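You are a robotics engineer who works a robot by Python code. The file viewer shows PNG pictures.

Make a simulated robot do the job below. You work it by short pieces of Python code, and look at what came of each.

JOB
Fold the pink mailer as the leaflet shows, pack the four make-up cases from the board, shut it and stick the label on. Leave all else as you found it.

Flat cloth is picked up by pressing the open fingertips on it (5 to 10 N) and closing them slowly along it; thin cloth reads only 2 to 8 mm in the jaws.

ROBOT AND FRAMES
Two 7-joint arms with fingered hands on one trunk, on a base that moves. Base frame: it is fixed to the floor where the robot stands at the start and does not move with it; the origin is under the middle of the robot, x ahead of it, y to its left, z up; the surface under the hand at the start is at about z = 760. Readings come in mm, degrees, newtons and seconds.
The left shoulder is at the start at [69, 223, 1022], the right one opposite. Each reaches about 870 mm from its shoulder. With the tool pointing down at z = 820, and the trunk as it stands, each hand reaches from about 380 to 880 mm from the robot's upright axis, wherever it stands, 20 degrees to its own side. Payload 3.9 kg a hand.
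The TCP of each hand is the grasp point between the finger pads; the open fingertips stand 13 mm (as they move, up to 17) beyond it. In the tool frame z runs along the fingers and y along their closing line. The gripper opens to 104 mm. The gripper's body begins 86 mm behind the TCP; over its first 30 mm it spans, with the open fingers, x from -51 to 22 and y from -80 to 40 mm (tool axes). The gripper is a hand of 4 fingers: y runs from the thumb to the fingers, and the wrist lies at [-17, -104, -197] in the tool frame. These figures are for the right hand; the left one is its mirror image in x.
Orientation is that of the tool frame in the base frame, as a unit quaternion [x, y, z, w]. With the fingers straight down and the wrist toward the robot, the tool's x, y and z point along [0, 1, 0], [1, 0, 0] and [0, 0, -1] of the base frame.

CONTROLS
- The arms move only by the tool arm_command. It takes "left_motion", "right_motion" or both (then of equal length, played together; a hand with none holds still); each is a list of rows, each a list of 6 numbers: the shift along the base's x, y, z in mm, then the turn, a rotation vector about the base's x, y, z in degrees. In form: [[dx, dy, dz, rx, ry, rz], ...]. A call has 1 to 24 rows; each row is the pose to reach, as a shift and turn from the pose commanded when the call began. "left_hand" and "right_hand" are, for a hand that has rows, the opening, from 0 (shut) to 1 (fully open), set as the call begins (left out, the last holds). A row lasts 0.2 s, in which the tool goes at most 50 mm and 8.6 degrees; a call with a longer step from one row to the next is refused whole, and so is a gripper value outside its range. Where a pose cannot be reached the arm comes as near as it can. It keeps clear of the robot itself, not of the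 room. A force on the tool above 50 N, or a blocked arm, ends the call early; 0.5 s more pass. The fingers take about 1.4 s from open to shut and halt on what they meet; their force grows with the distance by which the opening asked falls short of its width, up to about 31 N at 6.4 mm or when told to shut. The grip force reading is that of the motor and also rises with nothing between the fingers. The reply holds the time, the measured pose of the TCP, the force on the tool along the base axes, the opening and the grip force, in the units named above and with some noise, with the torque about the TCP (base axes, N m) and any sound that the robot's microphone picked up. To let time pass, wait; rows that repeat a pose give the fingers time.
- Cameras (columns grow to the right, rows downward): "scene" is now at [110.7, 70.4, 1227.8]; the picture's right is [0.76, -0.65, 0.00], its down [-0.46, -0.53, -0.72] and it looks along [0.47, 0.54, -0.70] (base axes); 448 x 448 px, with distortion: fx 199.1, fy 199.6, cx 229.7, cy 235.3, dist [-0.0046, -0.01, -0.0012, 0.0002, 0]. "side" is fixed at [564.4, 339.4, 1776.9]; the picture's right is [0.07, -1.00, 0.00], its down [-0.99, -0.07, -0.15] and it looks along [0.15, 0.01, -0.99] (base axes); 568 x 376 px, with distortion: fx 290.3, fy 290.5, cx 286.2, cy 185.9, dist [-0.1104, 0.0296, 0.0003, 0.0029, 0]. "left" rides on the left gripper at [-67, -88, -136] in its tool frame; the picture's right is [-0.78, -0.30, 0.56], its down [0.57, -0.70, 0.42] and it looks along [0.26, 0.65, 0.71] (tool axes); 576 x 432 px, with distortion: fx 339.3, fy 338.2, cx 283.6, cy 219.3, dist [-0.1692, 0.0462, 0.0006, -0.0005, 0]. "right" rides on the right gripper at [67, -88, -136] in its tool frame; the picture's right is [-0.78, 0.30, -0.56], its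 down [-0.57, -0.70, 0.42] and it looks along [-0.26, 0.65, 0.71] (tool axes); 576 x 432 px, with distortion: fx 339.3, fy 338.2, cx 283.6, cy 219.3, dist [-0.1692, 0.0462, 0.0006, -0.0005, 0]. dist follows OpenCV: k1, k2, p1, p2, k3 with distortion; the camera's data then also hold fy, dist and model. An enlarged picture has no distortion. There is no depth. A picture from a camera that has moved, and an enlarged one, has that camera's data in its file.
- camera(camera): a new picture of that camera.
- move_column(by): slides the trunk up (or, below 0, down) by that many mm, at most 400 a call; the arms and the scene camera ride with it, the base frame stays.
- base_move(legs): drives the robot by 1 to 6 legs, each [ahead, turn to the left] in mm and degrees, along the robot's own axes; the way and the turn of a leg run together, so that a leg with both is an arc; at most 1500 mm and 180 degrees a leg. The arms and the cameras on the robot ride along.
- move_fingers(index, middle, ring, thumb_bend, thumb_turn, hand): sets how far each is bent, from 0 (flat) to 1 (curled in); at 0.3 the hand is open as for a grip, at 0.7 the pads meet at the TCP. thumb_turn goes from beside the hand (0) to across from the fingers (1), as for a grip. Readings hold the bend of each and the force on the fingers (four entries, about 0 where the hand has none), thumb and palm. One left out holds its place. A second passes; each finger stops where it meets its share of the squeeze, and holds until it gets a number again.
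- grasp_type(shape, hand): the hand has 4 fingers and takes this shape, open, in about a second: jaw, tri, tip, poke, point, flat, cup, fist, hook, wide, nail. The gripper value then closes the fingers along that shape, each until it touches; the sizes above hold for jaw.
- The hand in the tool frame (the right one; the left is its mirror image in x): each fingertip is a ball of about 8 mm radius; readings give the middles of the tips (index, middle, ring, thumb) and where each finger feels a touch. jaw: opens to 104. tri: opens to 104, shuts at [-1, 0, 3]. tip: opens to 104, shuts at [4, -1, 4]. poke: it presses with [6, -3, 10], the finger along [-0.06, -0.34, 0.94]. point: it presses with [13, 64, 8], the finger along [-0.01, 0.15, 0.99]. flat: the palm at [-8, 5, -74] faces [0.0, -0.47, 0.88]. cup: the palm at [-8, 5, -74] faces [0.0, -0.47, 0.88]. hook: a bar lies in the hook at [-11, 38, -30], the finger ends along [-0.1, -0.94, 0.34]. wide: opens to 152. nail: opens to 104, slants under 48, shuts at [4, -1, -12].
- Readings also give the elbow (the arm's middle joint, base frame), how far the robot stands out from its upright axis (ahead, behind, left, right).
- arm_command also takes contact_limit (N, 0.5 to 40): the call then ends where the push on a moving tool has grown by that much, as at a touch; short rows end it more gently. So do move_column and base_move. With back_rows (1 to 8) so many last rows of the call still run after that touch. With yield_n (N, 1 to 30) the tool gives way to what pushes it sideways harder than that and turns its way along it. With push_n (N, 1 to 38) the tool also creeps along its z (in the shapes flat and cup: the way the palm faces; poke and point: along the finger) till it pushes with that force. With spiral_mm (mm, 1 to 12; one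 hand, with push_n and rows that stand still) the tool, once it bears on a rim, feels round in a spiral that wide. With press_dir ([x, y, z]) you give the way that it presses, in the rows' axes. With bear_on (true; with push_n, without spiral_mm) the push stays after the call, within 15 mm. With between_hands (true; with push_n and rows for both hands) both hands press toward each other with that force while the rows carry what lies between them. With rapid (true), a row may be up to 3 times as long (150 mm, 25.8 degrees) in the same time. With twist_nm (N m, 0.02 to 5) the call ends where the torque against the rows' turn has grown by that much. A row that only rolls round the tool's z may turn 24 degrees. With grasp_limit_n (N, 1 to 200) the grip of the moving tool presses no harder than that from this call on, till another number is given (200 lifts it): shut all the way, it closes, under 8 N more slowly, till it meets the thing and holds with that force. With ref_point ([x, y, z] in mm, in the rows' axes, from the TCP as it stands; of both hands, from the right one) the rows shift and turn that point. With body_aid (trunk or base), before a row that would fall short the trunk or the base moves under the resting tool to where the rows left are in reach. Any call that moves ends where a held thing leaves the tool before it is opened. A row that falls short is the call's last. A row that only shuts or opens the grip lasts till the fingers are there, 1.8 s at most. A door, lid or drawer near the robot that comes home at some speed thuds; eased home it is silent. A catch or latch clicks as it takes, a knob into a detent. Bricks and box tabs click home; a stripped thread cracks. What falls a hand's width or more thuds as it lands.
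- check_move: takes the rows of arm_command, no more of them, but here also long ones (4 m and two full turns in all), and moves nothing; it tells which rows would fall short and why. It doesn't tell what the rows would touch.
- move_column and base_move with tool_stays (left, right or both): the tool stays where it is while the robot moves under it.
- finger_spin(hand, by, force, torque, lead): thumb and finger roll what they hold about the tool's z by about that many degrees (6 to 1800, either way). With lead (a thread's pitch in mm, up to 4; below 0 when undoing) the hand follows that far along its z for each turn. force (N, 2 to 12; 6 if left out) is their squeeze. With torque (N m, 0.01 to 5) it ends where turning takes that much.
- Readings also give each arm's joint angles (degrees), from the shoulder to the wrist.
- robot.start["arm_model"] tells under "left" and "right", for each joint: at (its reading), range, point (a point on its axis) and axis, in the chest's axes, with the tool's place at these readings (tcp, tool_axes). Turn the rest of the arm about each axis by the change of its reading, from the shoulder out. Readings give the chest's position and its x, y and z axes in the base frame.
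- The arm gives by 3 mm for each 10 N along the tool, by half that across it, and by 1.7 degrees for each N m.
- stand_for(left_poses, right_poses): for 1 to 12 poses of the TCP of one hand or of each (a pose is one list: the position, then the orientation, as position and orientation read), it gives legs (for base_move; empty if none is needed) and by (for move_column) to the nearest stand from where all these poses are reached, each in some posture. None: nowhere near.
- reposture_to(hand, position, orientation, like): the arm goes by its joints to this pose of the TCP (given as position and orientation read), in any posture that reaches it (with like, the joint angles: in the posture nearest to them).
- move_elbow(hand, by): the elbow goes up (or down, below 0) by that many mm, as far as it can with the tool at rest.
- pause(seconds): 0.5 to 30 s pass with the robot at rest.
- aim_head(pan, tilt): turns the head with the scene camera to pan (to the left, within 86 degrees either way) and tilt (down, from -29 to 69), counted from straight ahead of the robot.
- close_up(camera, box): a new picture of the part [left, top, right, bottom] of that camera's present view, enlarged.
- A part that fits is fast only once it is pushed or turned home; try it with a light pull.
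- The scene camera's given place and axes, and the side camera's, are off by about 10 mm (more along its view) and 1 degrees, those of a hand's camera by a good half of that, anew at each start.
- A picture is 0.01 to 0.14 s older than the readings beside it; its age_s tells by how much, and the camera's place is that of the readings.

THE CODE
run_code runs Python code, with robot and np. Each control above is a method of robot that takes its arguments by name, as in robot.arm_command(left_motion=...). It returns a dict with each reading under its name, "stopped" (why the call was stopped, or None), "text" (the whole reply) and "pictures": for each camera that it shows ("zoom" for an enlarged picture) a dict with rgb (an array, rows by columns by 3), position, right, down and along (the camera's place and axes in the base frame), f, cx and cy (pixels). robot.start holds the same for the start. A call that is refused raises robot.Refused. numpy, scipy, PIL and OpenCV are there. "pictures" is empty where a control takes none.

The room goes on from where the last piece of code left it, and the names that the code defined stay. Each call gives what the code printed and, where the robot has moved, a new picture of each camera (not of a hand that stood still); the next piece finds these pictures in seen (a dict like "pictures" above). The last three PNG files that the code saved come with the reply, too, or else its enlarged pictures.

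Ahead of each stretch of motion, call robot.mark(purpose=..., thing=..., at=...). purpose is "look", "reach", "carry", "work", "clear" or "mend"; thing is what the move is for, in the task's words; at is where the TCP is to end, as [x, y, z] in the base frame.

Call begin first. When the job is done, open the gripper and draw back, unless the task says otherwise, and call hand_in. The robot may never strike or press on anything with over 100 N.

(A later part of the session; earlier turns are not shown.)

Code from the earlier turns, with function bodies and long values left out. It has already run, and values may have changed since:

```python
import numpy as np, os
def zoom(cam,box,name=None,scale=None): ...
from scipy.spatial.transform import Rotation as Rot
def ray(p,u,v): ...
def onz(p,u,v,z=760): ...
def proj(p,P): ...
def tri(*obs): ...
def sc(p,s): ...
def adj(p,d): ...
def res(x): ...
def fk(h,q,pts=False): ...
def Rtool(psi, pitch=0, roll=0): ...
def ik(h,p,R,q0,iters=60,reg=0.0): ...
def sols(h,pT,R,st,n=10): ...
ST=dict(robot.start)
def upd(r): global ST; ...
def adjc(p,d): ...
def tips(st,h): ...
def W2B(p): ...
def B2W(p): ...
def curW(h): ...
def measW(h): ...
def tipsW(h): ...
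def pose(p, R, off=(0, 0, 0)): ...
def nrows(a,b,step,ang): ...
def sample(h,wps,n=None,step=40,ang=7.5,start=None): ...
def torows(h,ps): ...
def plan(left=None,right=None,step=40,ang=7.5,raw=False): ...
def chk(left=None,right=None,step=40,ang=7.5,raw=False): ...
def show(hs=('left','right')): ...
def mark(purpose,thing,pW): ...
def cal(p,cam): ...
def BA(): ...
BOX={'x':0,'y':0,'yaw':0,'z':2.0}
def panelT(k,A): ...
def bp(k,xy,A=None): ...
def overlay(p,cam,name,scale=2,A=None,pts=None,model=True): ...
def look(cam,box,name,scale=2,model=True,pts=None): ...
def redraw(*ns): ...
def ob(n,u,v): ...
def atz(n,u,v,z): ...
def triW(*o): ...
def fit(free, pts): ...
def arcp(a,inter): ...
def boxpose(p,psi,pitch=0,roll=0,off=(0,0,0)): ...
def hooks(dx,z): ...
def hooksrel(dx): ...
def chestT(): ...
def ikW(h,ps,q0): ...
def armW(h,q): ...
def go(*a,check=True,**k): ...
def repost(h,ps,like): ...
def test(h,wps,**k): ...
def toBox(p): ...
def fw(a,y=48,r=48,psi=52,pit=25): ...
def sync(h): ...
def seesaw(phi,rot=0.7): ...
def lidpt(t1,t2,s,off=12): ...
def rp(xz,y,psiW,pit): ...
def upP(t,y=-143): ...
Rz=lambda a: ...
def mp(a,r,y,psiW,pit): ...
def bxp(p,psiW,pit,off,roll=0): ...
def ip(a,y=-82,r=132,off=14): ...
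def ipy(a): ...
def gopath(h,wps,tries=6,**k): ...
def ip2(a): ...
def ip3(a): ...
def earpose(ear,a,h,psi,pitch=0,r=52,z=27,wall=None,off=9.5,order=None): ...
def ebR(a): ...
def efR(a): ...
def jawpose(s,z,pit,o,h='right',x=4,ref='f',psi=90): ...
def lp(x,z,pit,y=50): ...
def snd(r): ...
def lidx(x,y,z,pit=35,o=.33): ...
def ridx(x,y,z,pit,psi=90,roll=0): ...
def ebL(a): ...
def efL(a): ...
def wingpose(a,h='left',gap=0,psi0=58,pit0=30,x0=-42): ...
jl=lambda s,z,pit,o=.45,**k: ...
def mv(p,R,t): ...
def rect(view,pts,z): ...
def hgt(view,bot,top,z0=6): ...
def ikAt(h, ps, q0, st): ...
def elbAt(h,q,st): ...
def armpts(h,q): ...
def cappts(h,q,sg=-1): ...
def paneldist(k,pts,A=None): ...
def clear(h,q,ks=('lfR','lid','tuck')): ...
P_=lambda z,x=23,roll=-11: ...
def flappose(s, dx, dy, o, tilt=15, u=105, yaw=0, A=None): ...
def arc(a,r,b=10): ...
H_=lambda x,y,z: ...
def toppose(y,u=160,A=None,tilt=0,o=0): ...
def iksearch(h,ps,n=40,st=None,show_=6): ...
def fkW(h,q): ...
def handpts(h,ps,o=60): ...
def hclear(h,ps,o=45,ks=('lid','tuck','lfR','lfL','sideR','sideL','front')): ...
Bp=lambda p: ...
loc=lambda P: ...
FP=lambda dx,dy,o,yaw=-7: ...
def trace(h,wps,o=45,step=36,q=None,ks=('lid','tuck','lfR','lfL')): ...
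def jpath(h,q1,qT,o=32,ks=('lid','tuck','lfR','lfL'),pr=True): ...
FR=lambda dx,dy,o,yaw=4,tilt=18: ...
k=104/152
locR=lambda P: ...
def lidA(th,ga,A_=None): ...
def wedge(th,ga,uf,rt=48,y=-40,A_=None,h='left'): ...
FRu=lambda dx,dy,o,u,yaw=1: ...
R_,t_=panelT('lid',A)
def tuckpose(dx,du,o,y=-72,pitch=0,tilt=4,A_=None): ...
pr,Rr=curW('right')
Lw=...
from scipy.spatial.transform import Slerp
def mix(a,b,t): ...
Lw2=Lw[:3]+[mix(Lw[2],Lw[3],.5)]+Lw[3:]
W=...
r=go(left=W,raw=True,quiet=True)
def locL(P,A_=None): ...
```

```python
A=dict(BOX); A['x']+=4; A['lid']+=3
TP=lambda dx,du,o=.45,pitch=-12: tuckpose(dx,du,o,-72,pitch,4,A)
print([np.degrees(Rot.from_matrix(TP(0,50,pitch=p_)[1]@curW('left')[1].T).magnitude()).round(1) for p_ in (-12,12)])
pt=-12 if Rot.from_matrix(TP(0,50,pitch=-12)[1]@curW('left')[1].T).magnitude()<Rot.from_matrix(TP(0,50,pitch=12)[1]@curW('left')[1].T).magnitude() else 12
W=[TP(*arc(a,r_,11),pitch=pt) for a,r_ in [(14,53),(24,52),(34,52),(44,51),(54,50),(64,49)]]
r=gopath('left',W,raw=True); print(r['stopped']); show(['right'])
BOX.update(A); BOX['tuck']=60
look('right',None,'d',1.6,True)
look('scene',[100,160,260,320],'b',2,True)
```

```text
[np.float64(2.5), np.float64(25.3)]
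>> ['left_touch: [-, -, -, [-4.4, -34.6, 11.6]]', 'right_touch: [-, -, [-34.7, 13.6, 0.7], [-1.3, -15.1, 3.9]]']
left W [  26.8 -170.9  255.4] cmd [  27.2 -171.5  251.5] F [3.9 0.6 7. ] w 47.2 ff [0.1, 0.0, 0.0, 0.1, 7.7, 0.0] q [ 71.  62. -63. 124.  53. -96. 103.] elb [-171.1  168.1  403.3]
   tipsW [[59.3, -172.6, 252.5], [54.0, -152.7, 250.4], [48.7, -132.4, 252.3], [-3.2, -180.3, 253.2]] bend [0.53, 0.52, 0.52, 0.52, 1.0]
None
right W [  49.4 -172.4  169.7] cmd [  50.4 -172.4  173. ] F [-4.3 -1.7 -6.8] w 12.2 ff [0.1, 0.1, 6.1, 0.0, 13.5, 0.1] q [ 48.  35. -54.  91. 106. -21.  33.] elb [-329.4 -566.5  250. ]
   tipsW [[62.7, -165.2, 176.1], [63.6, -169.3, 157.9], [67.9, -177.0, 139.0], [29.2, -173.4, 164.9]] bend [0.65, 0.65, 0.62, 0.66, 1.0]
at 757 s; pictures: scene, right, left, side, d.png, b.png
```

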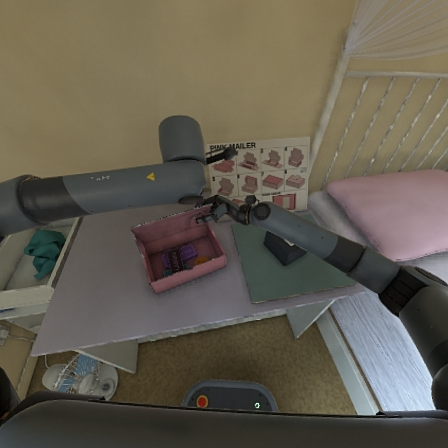

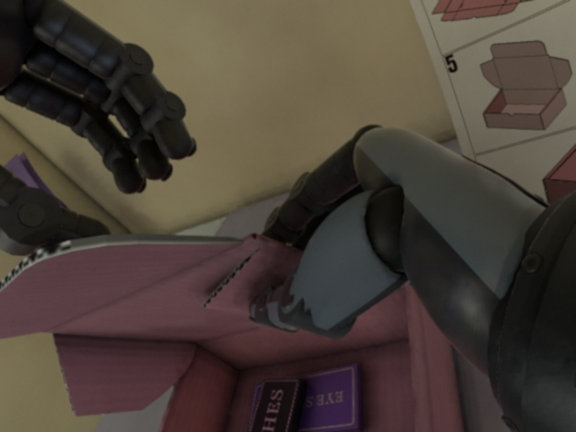

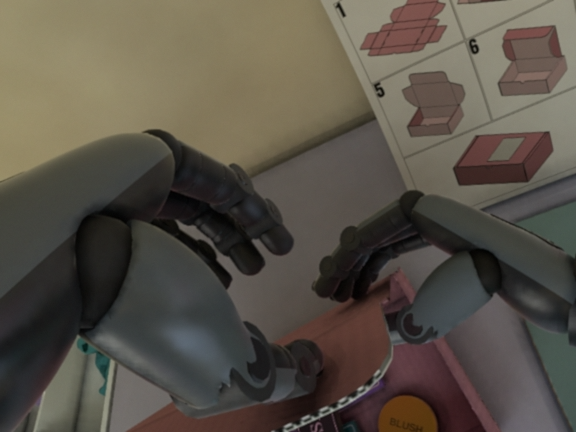

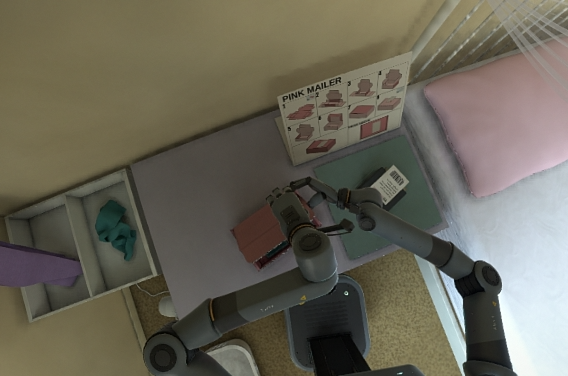

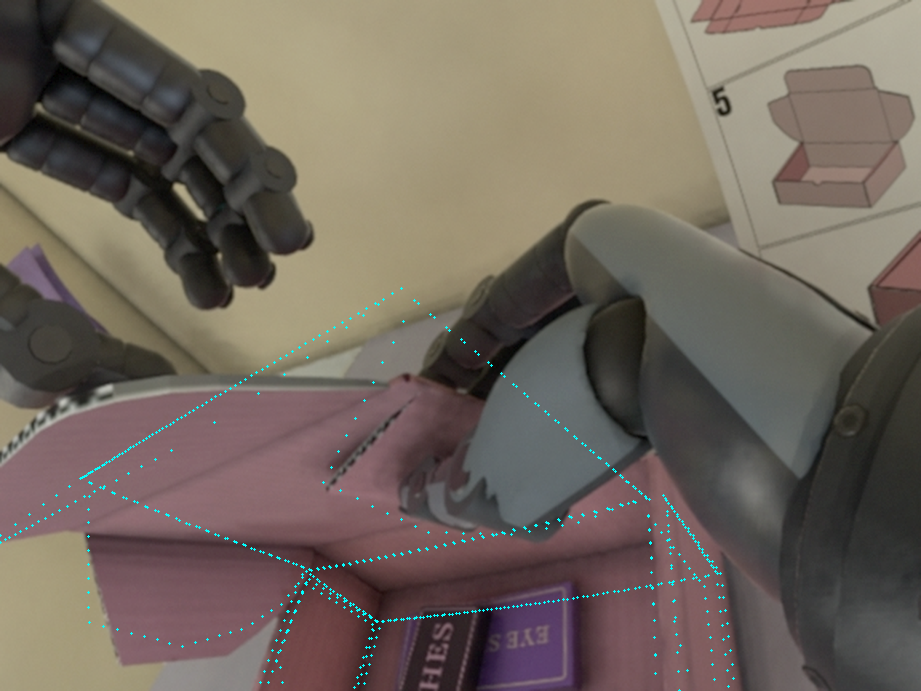

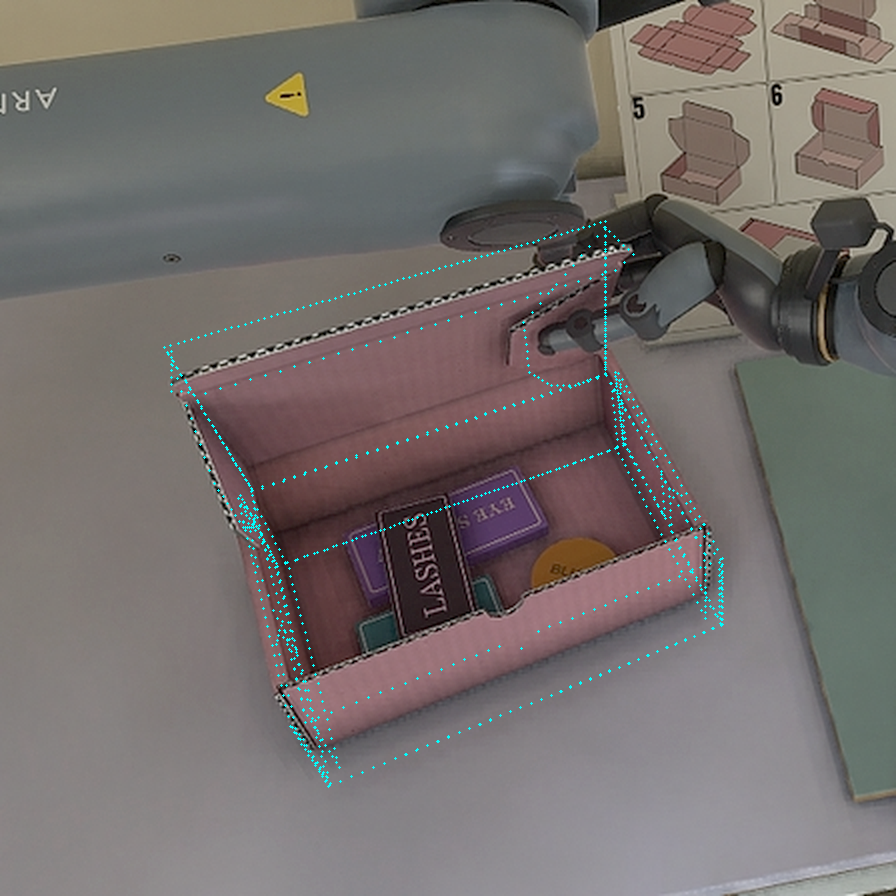

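```python
import inspect
fit(['x','y','yaw','lid','tuck'],[('b',278,691,'front',(-152,122)),('b',708,526,'front',(-152,-122)),('d',407,376,'lid',(308,-113)),('d',121,665,'lfL',(278,176)),('d',85,535,'lfL',(303,113)),('b',190,373,'tuck',(372,96)),('b',615,251,'tuck',(372,-96))])
look('side',[200,160,380,290],'a',2); look('scene',[100,160,260,320],'b2',2); look('right',None,'d2',2)
print(tipsW('left'), tipsW('right'))
```

```text
{'x': -9.4, 'y': -105.3, 'yaw': 16.6, 'lid': 30.0, 'tuck': 13.5} res mm [4.1 2.6 1.9 3.5 1.8 1.7 2.5]
[[  59.3 -172.6  252.5]
 [  54.  -152.7  250.4]
 [  48.7 -132.4  252.3]
 [  -3.2 -180.3  253.2]] [[  62.7 -165.2  176.1]
 [  63.6 -169.3  157.9]
 [  67.9 -177.   139. ]
 [  29.2 -173.4  164.9]]
at 757 s; pictures: a.png, b2.png, d2.png
```

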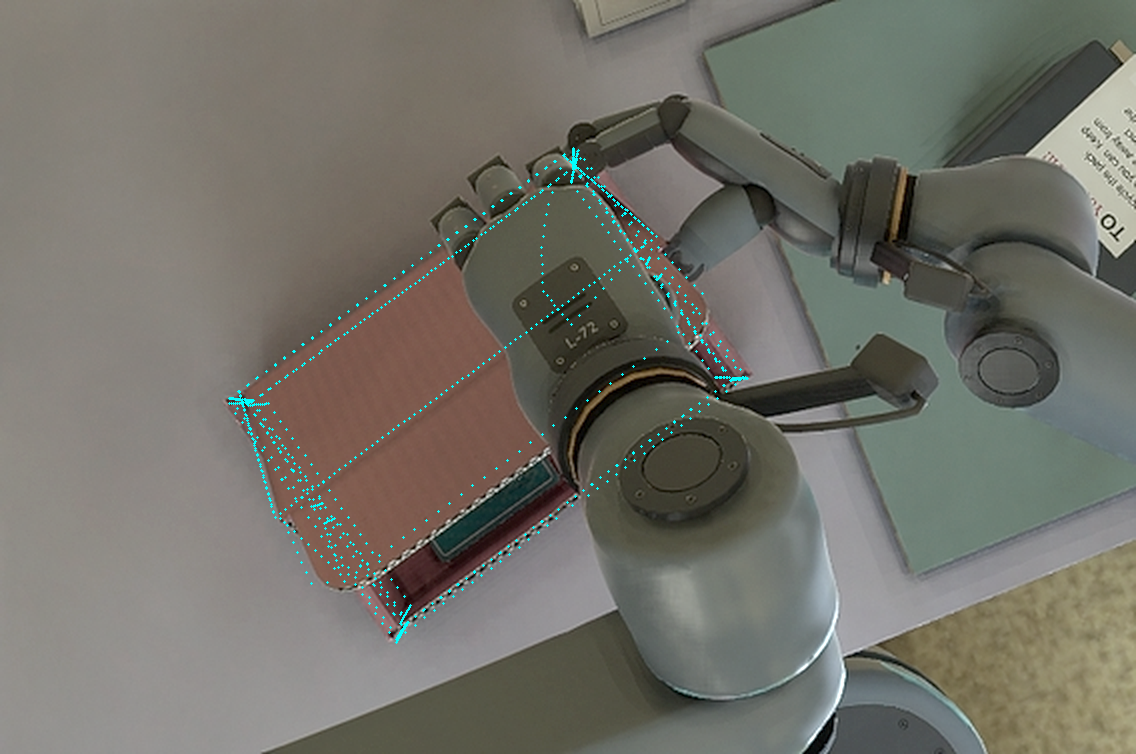

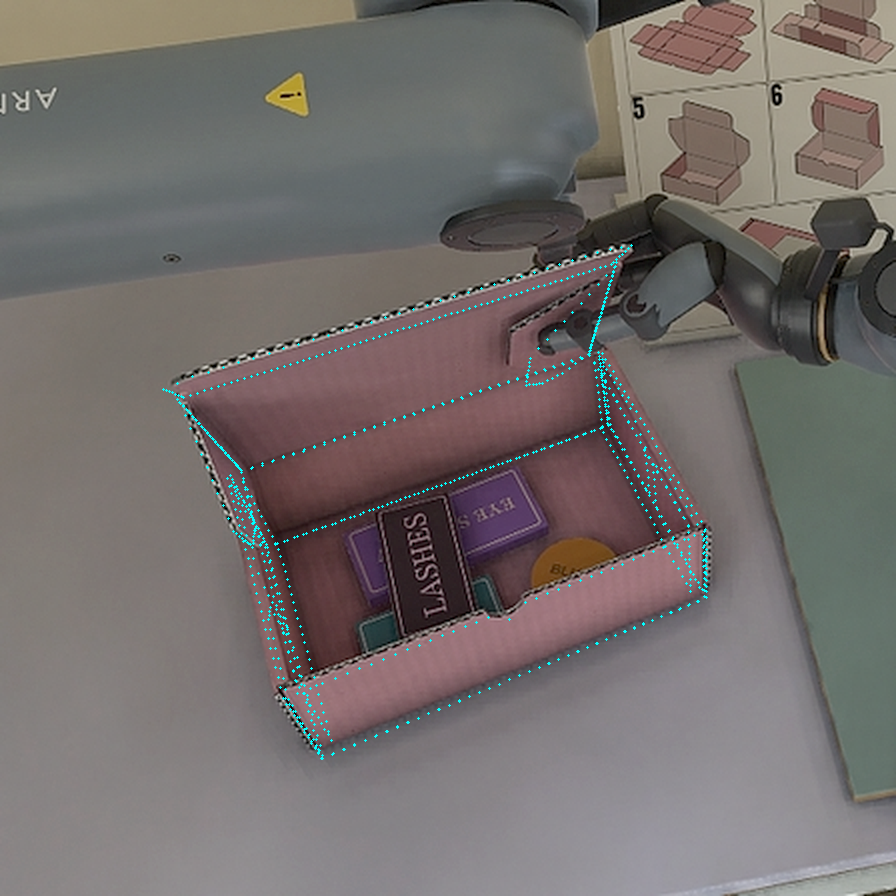

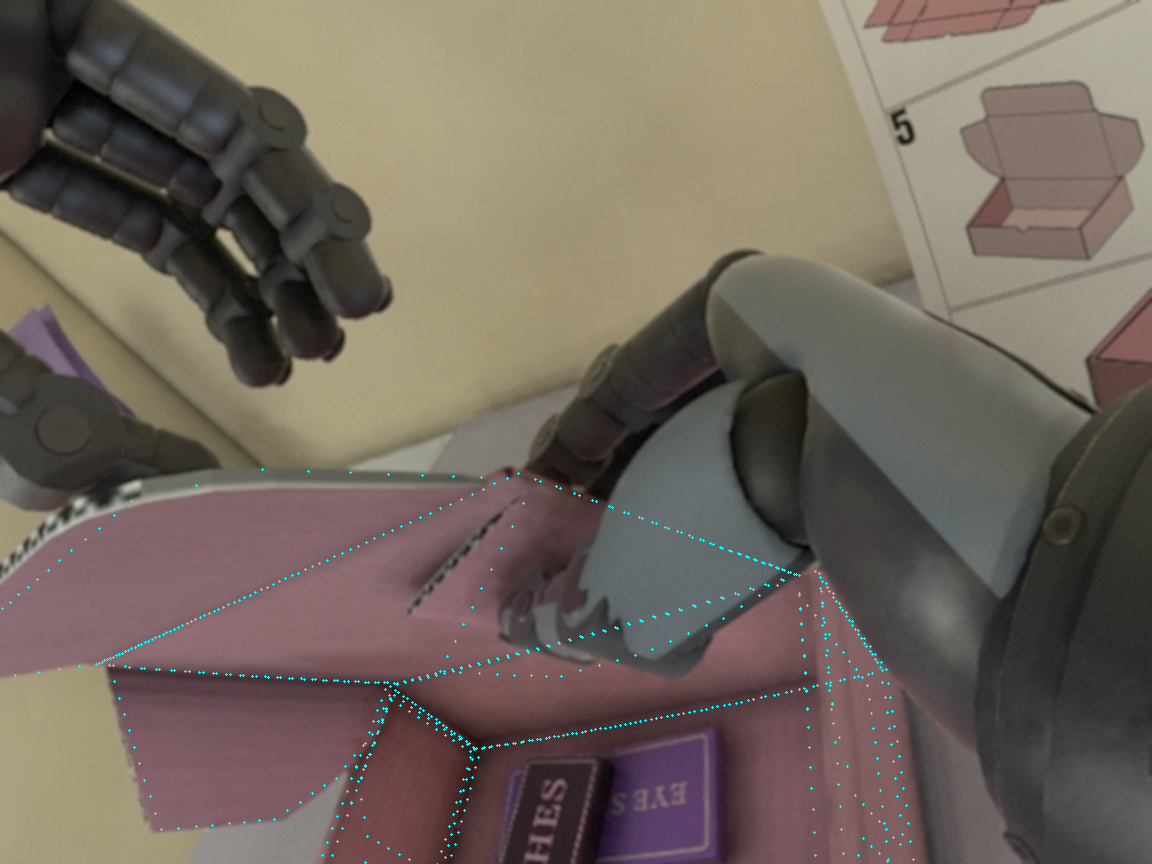

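```python
print(locL(tipsW('left')).round(1)); print(locL(tipsW('right')).round(1))
print(toBox(tipsW('left')).round(1)); print(toBox(tipsW('right')).round(1))
print(bp('lid',[(308,-113),(308,113),(154,-113)]).round(1), bp('tuck',[(372,-96)]).round(1))
show(['left','right'])
```

```text
[[-50.9  19.5 -84.1]
 [-50.5  17.3 -63.5]
 [-52.   18.7 -42.6]
 [  3.6  49.2 -73.7]]
[[-19.8 -50.6 -78. ]
 [-11.  -66.4 -82.2]
 [ -3.8 -84.  -90.8]
 [ 15.8 -44.3 -76.3]]
[[ 46.6 -84.1 252.5]
 [ 47.2 -63.5 250.4]
 [ 47.9 -42.6 252.3]
 [-15.5 -73.7 253.2]]
[[ 52.  -78.  176.1]
 [ 51.7 -82.2 157.9]
 [ 53.6 -90.8 139. ]
 [ 17.6 -76.3 164.9]]
[[  33.2 -210.5  211.4]
 [ -31.4    6.1  211.4]
 [ 102.5 -189.9   75.5]] [ -12.3 -206.3  259.4]
left W [  26.8 -170.9  255.4] cmd [  27.2 -171.5  251.5] F [3.9 0.6 7. ] w 47.2 ff [0.1, 0.0, 0.0, 0.1, 7.7, 0.0] q [ 71.  62. -63. 124.  53. -96. 103.] elb [-171.1  168.1  403.3]
   tipsW [[59.3, -172.6, 252.5], [54.0, -152.7, 250.4], [48.7, -132.4, 252.3], [-3.2, -180.3, 253.2]] bend [0.53, 0.52, 0.52, 0.52, 1.0]
right W [  49.4 -172.4  169.7] cmd [  50.4 -172.4  173. ] F [-4.3 -1.7 -6.8] w 12.2 ff [0.1, 0.1, 6.1, 0.0, 13.5, 0.1] q [ 48.  35. -54.  91. 106. -21.  33.] elb [-329.4 -566.5  250. ]
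   tipsW [[62.7, -165.2, 176.1], [63.6, -169.3, 157.9], [67.9, -177.0, 139.0], [29.2, -173.4, 164.9]] bend [0.65, 0.65, 0.62, 0.66, 1.0]
at 757 s; pictures: none, as the robot has not moved
```

```python
for h in ('left','right'):
    print(h,{k:v for k,v in ST.items() if k.startswith(h) and ('touch' in k or 'torque' in k)})
look('left',None,'c',2); look('right',[0,130,300,355],'d3',2,False)
```

```text
left {'left_ft_torque': [-0.11, 0.13, 0.03], 'left_touch': [None, None, None, [-4.4, -34.6, 11.6]]}
right {'right_ft_torque': [0.12, -0.28, 0.13], 'right_touch': [None, None, [-34.7, 13.6, 0.7], [-1.3, -15.1, 3.9]]}
at 757 s; pictures: c.png, d3.png
```

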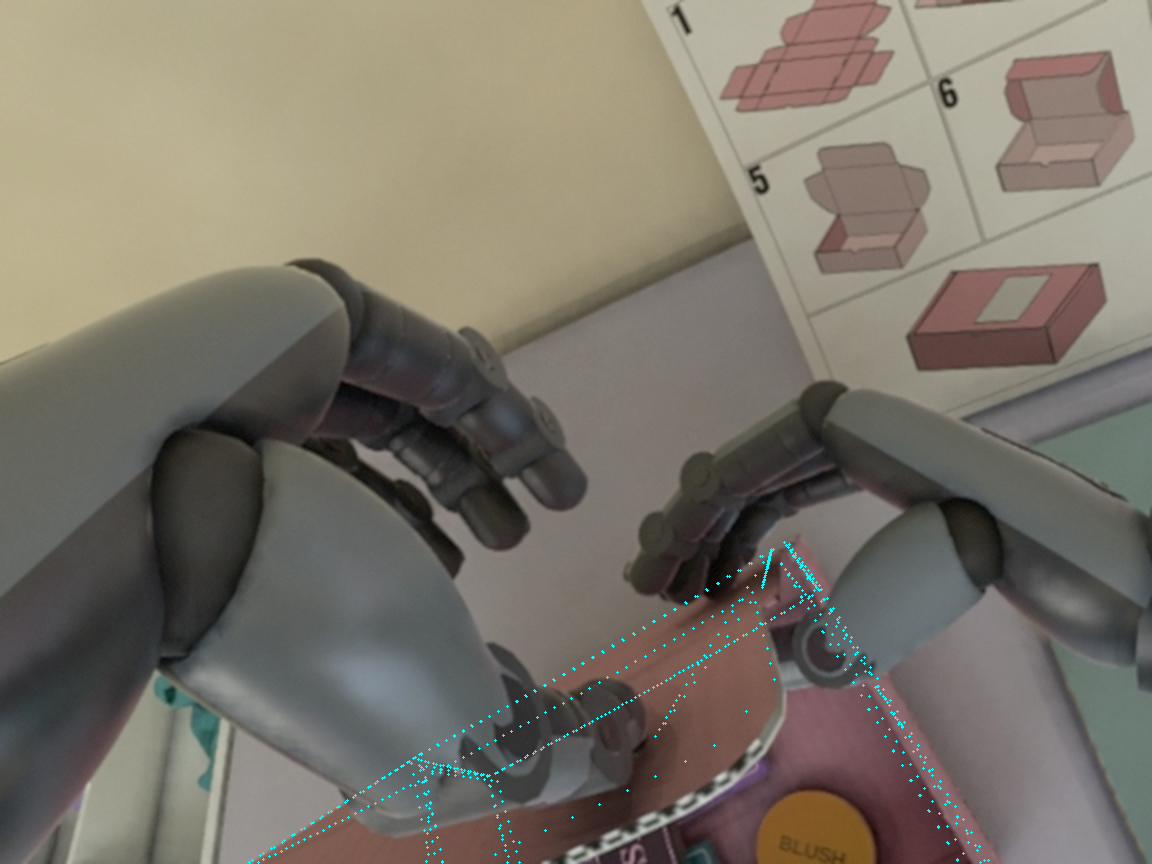

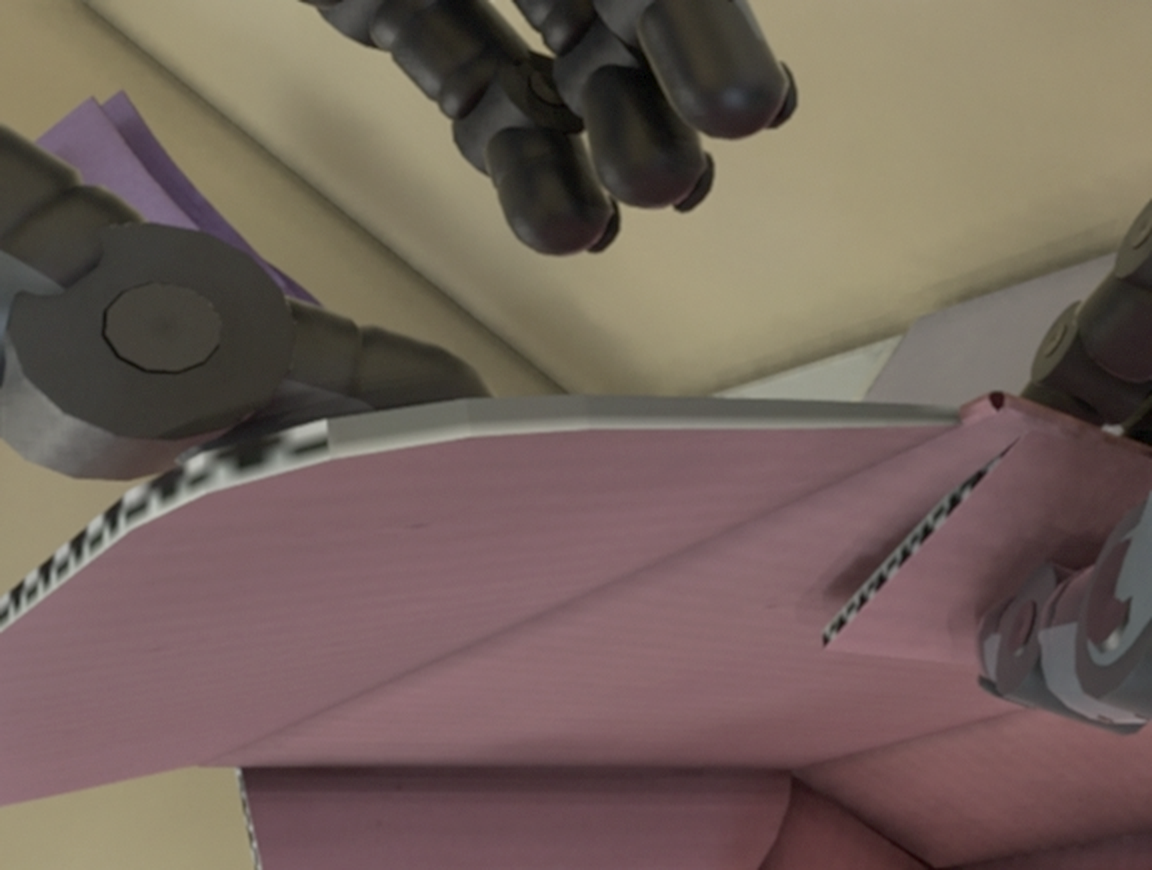

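```python
A=dict(BOX)
RL_=curW('left')[1]
def tp(a,r=48,y=-73.7,o=0.45,R_=None,b=8):
    R,t=panelT('lid',A); dx,du=arc(a,r,b)
    return pose(R@np.array([308+du,y,dx])+t,RL_ if R_ is None else R_,(0,-9-51*o,3))
print(locL(curW('left')[0]+RL_@np.array([0,-32,3])), arc(18,46,8))
mark('work','tuck of the pink mailer',tp(50)[0])
r=go(left=[tp(a,47) for a in (23,28,33,38,43,48,48)],raw=True,contact_limit=6)
print(r['stopped']); print(r.get('left_touch'), locL(tipsW('left')).round(1)); show(['right'])
look('side',[200,160,380,290],'a',1.5); look('scene',[100,160,260,320],'b',2); look('right',None,'d',2)
```

```text
[  6.1  45.1 -73.5] (np.float64(6.606329610886353), np.float64(46.22073570457664))
>> ['left_touch: [-, [14.5, 29.6, 10.5], [35.6, 30.8, 6.7], -]', 'right_touch: [-, -, [-30.9, 9.5, -0.6], [6.1, -5.2, 2.6]]']
STOPPED stopped in row 7 (left hand): the force on the tool changed by as much as was asked; the commanded pose now lies on the row's line, as far along as the tool got
left W [  10.7 -177.1  241.4] cmd [  10.7 -177.1  241.4] F [3.  0.4 3.2] w 48.7 ff [0.0, 1.5, 2.8, 0.1, 0.1, 0.1] q [ 70.  62. -65. 127.  50. -97. 106.] elb [-174.3  167.1  399.8]
   tipsW [[45.4, -178.2, 238.9], [40.0, -157.7, 238.1], [33.2, -137.8, 239.4], [-23.3, -186.4, 237.4]] bend [0.5, 0.5, 0.5, 0.52, 1.0]
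stopped in row 7 (left hand): the force on the tool changed by as much as was asked; the commanded pose now lies on the row's line, as far along as the tool got
[None, [14.5, 29.6, 10.5], [35.6, 30.8, 6.7], None] [[-31.4  14.4 -85.5]
 [-31.6  13.4 -64.3]
 [-31.5  15.  -43.4]
 [ 29.5  45.1 -73.8]]
right W [  49.7 -172.   171.7] cmd [  50.4 -172.4  173. ] F [-0.9 -0.1 -0.8] w 10.9 ff [0.0, 0.1, 9.7, 0.0, 10.7, 0.0] q [ 48.  34. -54.  91. 106. -21.  31.] elb [-327.4 -566.2  250.1]
   tipsW [[62.8, -164.7, 178.3], [64.1, -168.8, 160.2], [65.4, -178.7, 141.8], [37.9, -170.0, 175.7]] bend [0.65, 0.65, 0.66, 0.67, 0.99]
at 759 s; pictures: scene, left, side, a.png, b.png, d.png
```

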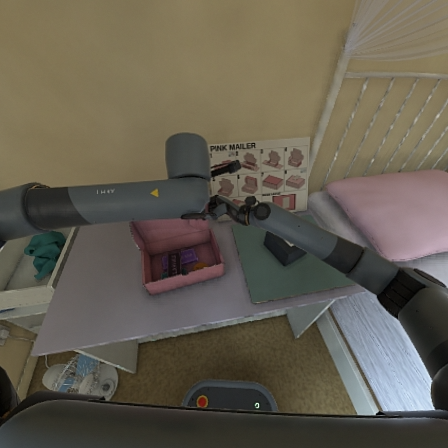

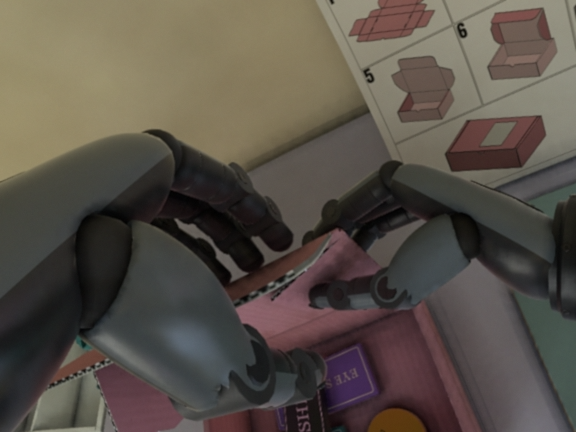

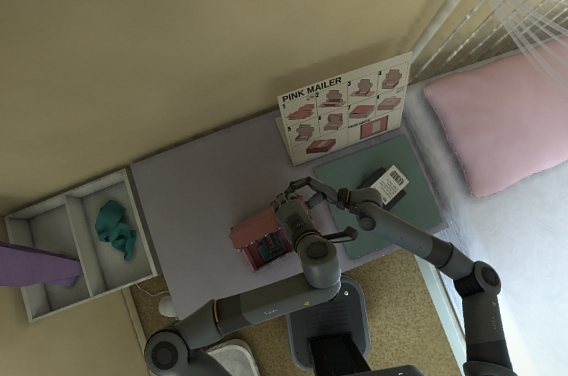

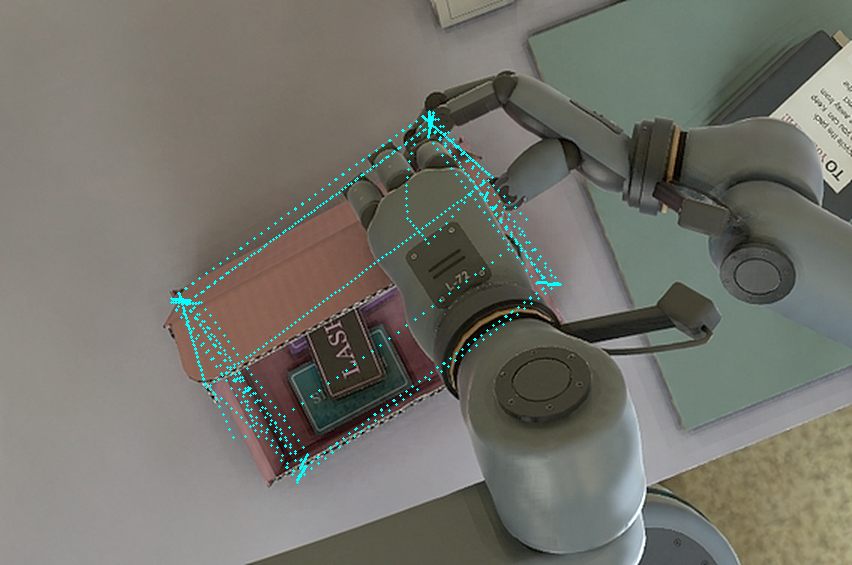

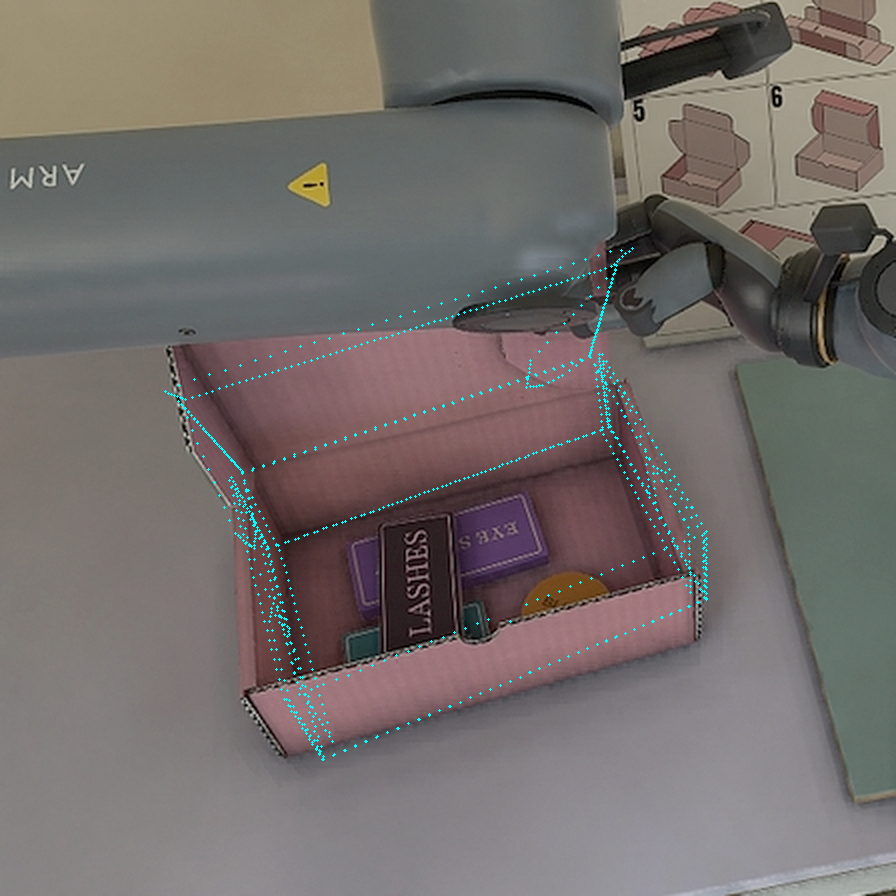

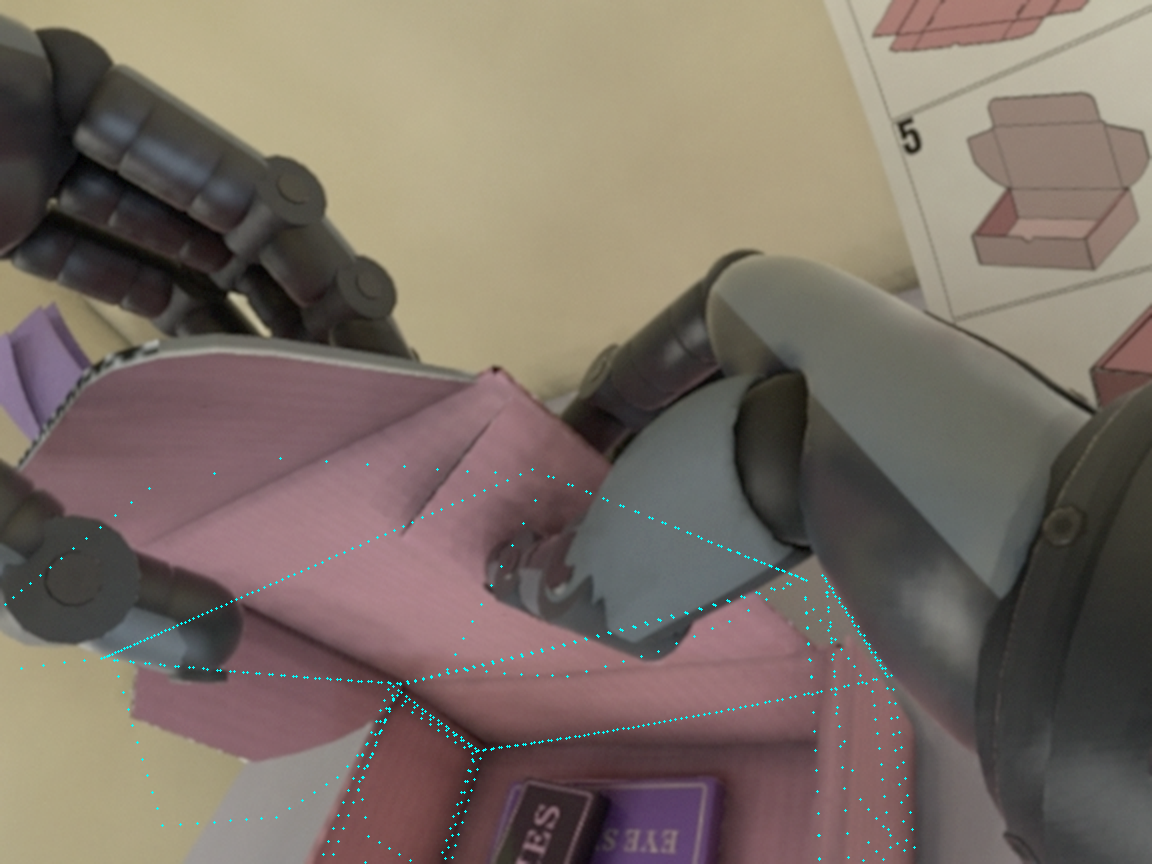

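```python
fit(['x','y','yaw','lid','tuck'],[('b',245,697,'front',(-152,122)),('b',697,574,'front',(-152,-122)),('d',495,369,'lid',(308,-113)),('d',132,716,'lfL',(278,176)),('d',250,762,'lfL',(228,176)),('a',213,381,'tuck',(372,96)),('a',165,323,'lid',(308,113)),('d',105,365,'tuck',(372,-96))])
BOX['lfR']=175
print(locL(tipsW('left')).round(1)); print(locL(tipsW('right')).round(1))
look('side',[200,160,380,290],'a',1.5); look('left',None,'c',2); look('right',None,'d',2)
```

```text
{'x': -21.4, 'y': -103.3, 'yaw': 8.4, 'lid': 13.9, 'tuck': 30.8} res mm [3.  2.4 1.9 3.6 3.7 2.5 2.3 2.5]
[[ -6.4  11.7 -83.8]
 [ -3.9  11.4 -62.8]
 [ -0.4  13.5 -42.1]
 [ 61.6  24.5 -82. ]]
[[-12.7 -51.6 -73. ]
 [ -9.6 -69.4 -77.3]
 [ -5.6 -87.4 -87.3]
 [ 12.8 -48.8 -74.7]]
at 759 s; pictures: a.png, c.png, d.png
```

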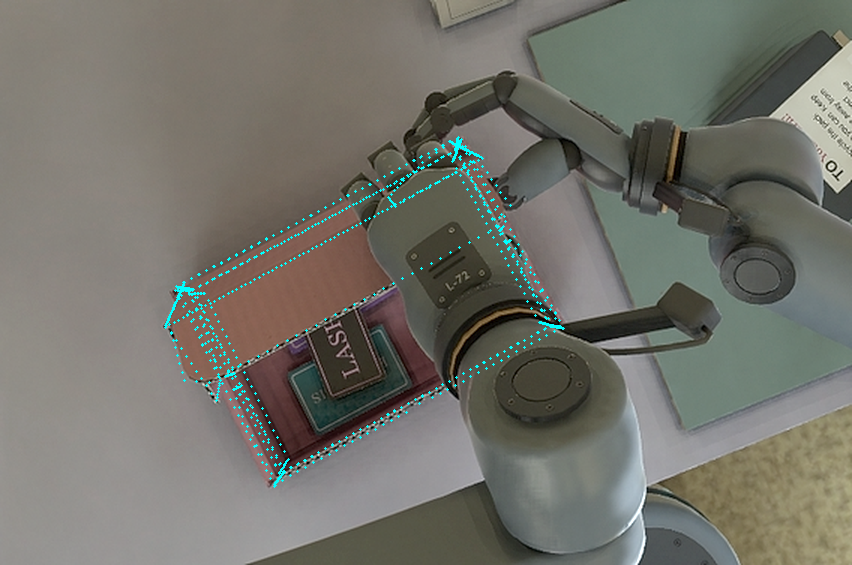

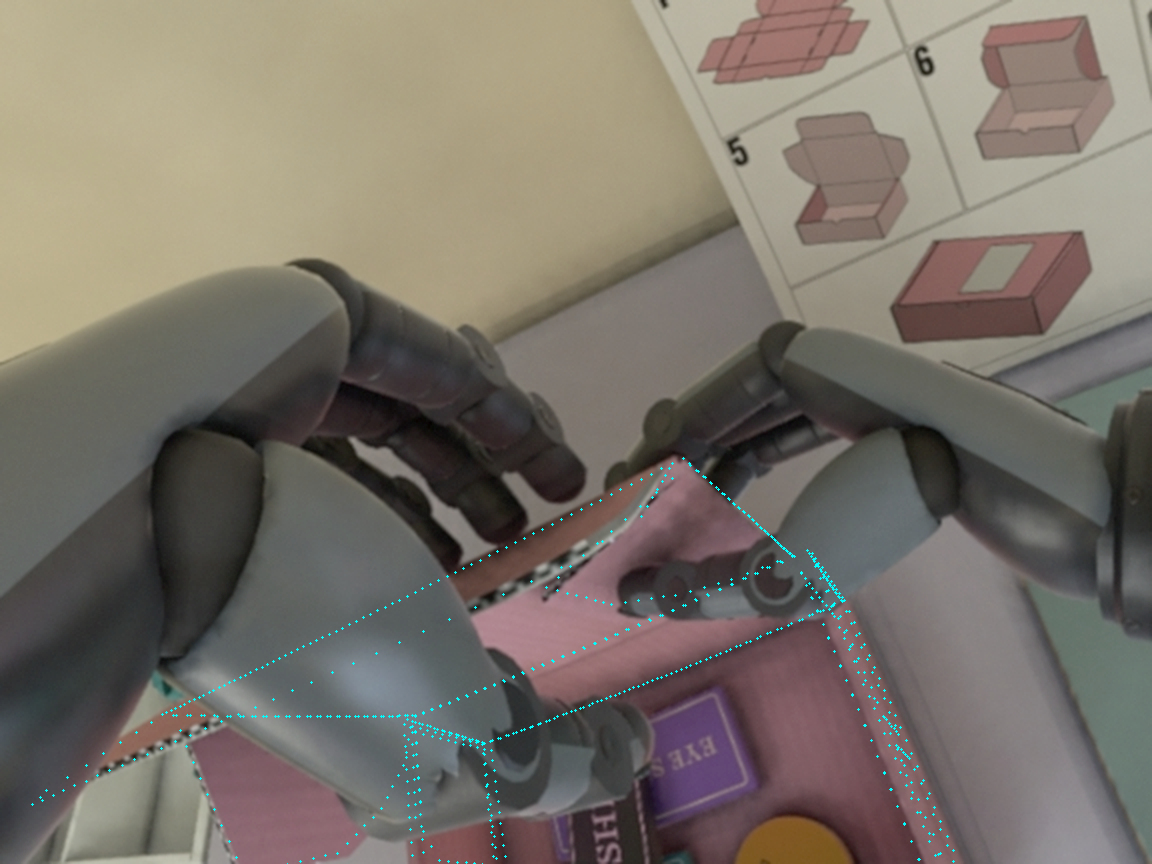

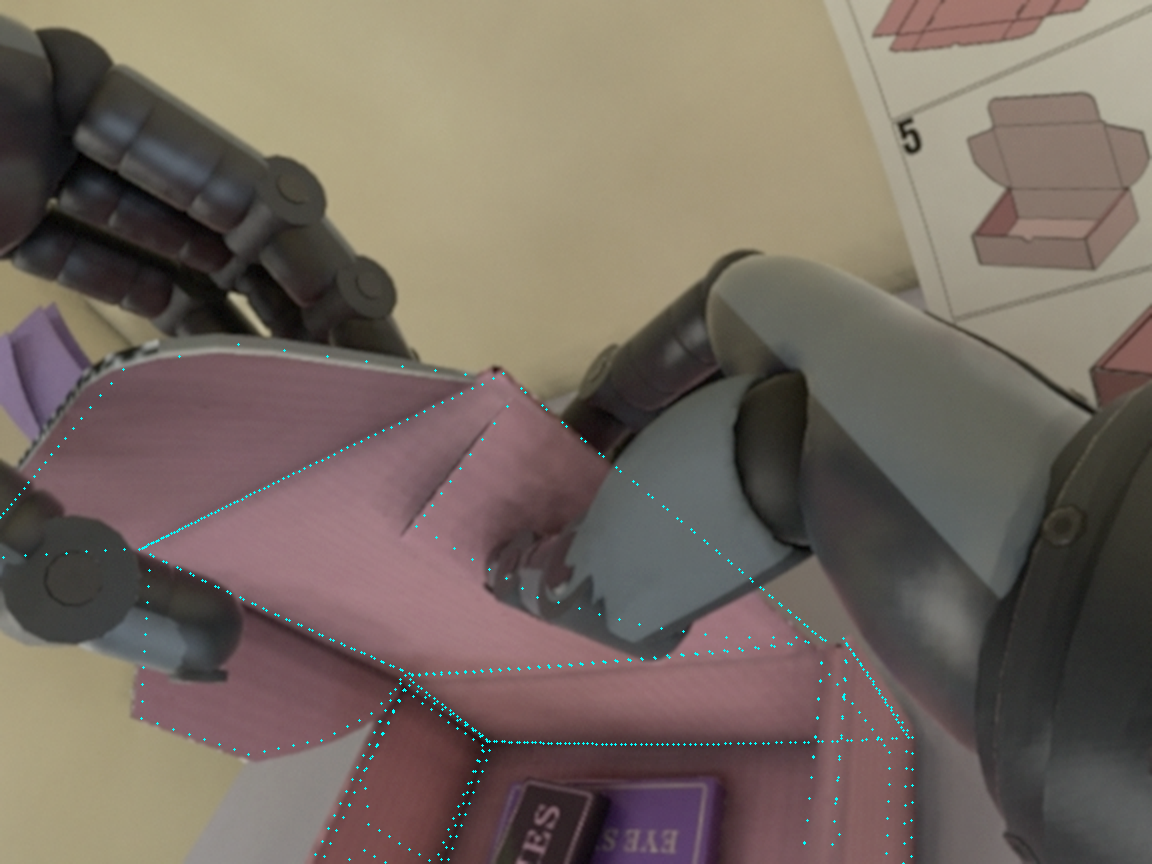

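```python
A=dict(BOX)
RL2=Rz(-9)@curW('left')[1] if Rz(0).shape==(3,3) else None
MIDo=np.array([11,8+52*0.45,4])
print(curW('left')[0]+curW('left')[1]@MIDo, tipsW('left')[1])
def fp(a,r=42,y=-63,R_=None,b=9.5):
    R,t=panelT('lid',A); dx,du=arc(a,r,b)
    return pose(R@np.array([308+du,y,dx])+t,RL2 if R_ is None else R_,MIDo)
for a,r_ in ((31,25),(35,42),(60,42),(85,42),(108,42)):
    w=fp(a,r_); q,e=ikW('left',w,ST['left_joint angles'])
    T=np.array([w[0]+w[1]@np.array(v) for v in ([-10,31.4,3.5],[11,31.4,4],[33,31.4,0],[0,-32,2])])
    print(a,e,q.round(),locL(T).round().tolist())
print(test('left',[fp(31,25),fp(35),fp(60),fp(85),fp(108)]))
print([ (j['range']) for j in robot.start['arm_model']['left']['joints']] if 'joints' in robot.start['arm_model']['left'] else robot.start['arm_model']['left'].keys())
```

```text
[  38.3 -158.5  237.4] [  40.  -157.7  238.1]
31 0.025318388073626318 [ 69.  67. -63. 132.  52. -92.  98.] [[5.0, 28.0, -84.0], [5.0, 26.0, -63.0], [3.0, 29.0, -41.0], [67.0, 41.0, -71.0]]
35 0.04272412019076395 [ 70.  67. -61. 134.  54. -94.  99.] [[17.0, 42.0, -84.0], [16.0, 40.0, -63.0], [15.0, 42.0, -41.0], [78.0, 54.0, -71.0]]
60 0.022747479122684894 [ 69.  67. -63. 136.  52. -94. 102.] [[32.0, 31.0, -84.0], [32.0, 29.0, -63.0], [30.0, 31.0, -41.0], [94.0, 44.0, -71.0]]
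85 0.013512596221682167 [ 67.  66. -65. 137.  49. -94. 103.] [[41.0, 15.0, -84.0], [41.0, 13.0, -63.0], [40.0, 15.0, -41.0], [103.0, 28.0, -71.0]]
108 0.04383874117577793 [ 66.  66. -67. 137.  46. -92. 104.] [[43.0, -2.0, -84.0], [43.0, -4.0, -63.0], [42.0, -2.0, -41.0], [105.0, 11.0, -71.0]]
every row is in reach
dict_keys(['at', 'range', 'point', 'axis', 'slides', 'tcp', 'tool_axes'])
at 759 s; pictures: scene, side
```

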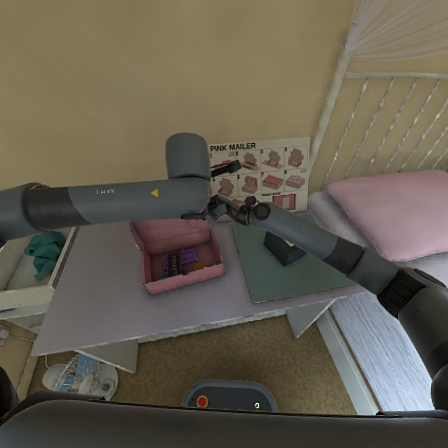

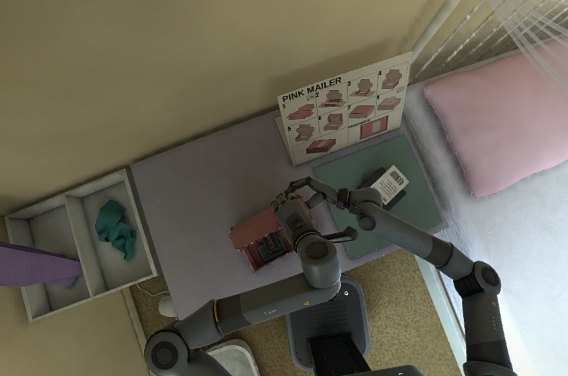

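```python
print(robot.start['arm_model']['left']['range'])
c0=curW('left')
wps=[(fp(22,22)[0],mix(c0,fp(22,22),0.5)[1]),fp(22,34),fp(30,40)]+[fp(a,40) for a in (40,50,60,70,70)]
mark('work','tuck of the pink mailer',fp(70)[0])
r=go(left=wps,raw=True)
print(r['stopped']); print(r.get('left_touch'), locL(tipsW('left')).round(1)); show(['right'])
BOX['tuck']=70
look('side',[200,160,380,290],'a',1.5); look('right',None,'d',2)
```

```text
[[-66.0, 170.0], [-23.0, 147.0], [-147.0, 147.0], [2.0, 144.0], [-164.0, 164.0], [-115.0, 115.0], [-172.0, 172.0]]
>> ['left_touch: [-, [16.5, 29.1, 11.9], -, -]', 'right_touch: [-, -, [-32.3, 5.4, -0.1], [0.8, -9.3, 2.9]]']
left W [ -29.4 -177.3  246.2] cmd [ -29.4 -177.8  245.2] F [ 0.5 -0.2  4.6] w 46.5 ff [0.0, 4.8, 0.0, 0.0, 0.0, 0.1] q [ 68.  66. -63. 136.  50. -94. 102.] elb [-185.2  185.9  403. ]
   tipsW [[2.6, -184.3, 243.5], [-1.1, -163.2, 242.6], [-1.8, -141.8, 244.4], [-61.8, -181.2, 242.5]] bend [0.52, 0.53, 0.52, 0.52, 1.0]
None
[None, [16.5, 29.1, 11.9], None, None] [[ 35.   25.1 -83.6]
 [ 35.7  24.4 -62.2]
 [ 32.9  25.6 -41. ]
 [ 97.1  37.2 -71.1]]
right W [  48.  -172.8  171.9] cmd [  50.4 -172.4  173. ] F [-4.1 -1.1  1.4] w 12.7 ff [0.1, 0.0, 2.8, 0.0, 6.4, 0.0] q [ 48.  35. -54.  91. 106. -22.  32.] elb [-326.3 -562.4  251.3]
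   tipsW [[61.3, -165.5, 178.3], [62.3, -169.6, 160.2], [60.6, -179.0, 143.4], [33.1, -172.5, 170.3]] bend [0.65, 0.65, 0.68, 0.64, 1.0]
at 762 s; pictures: scene, left, side, a.png, d.png
```

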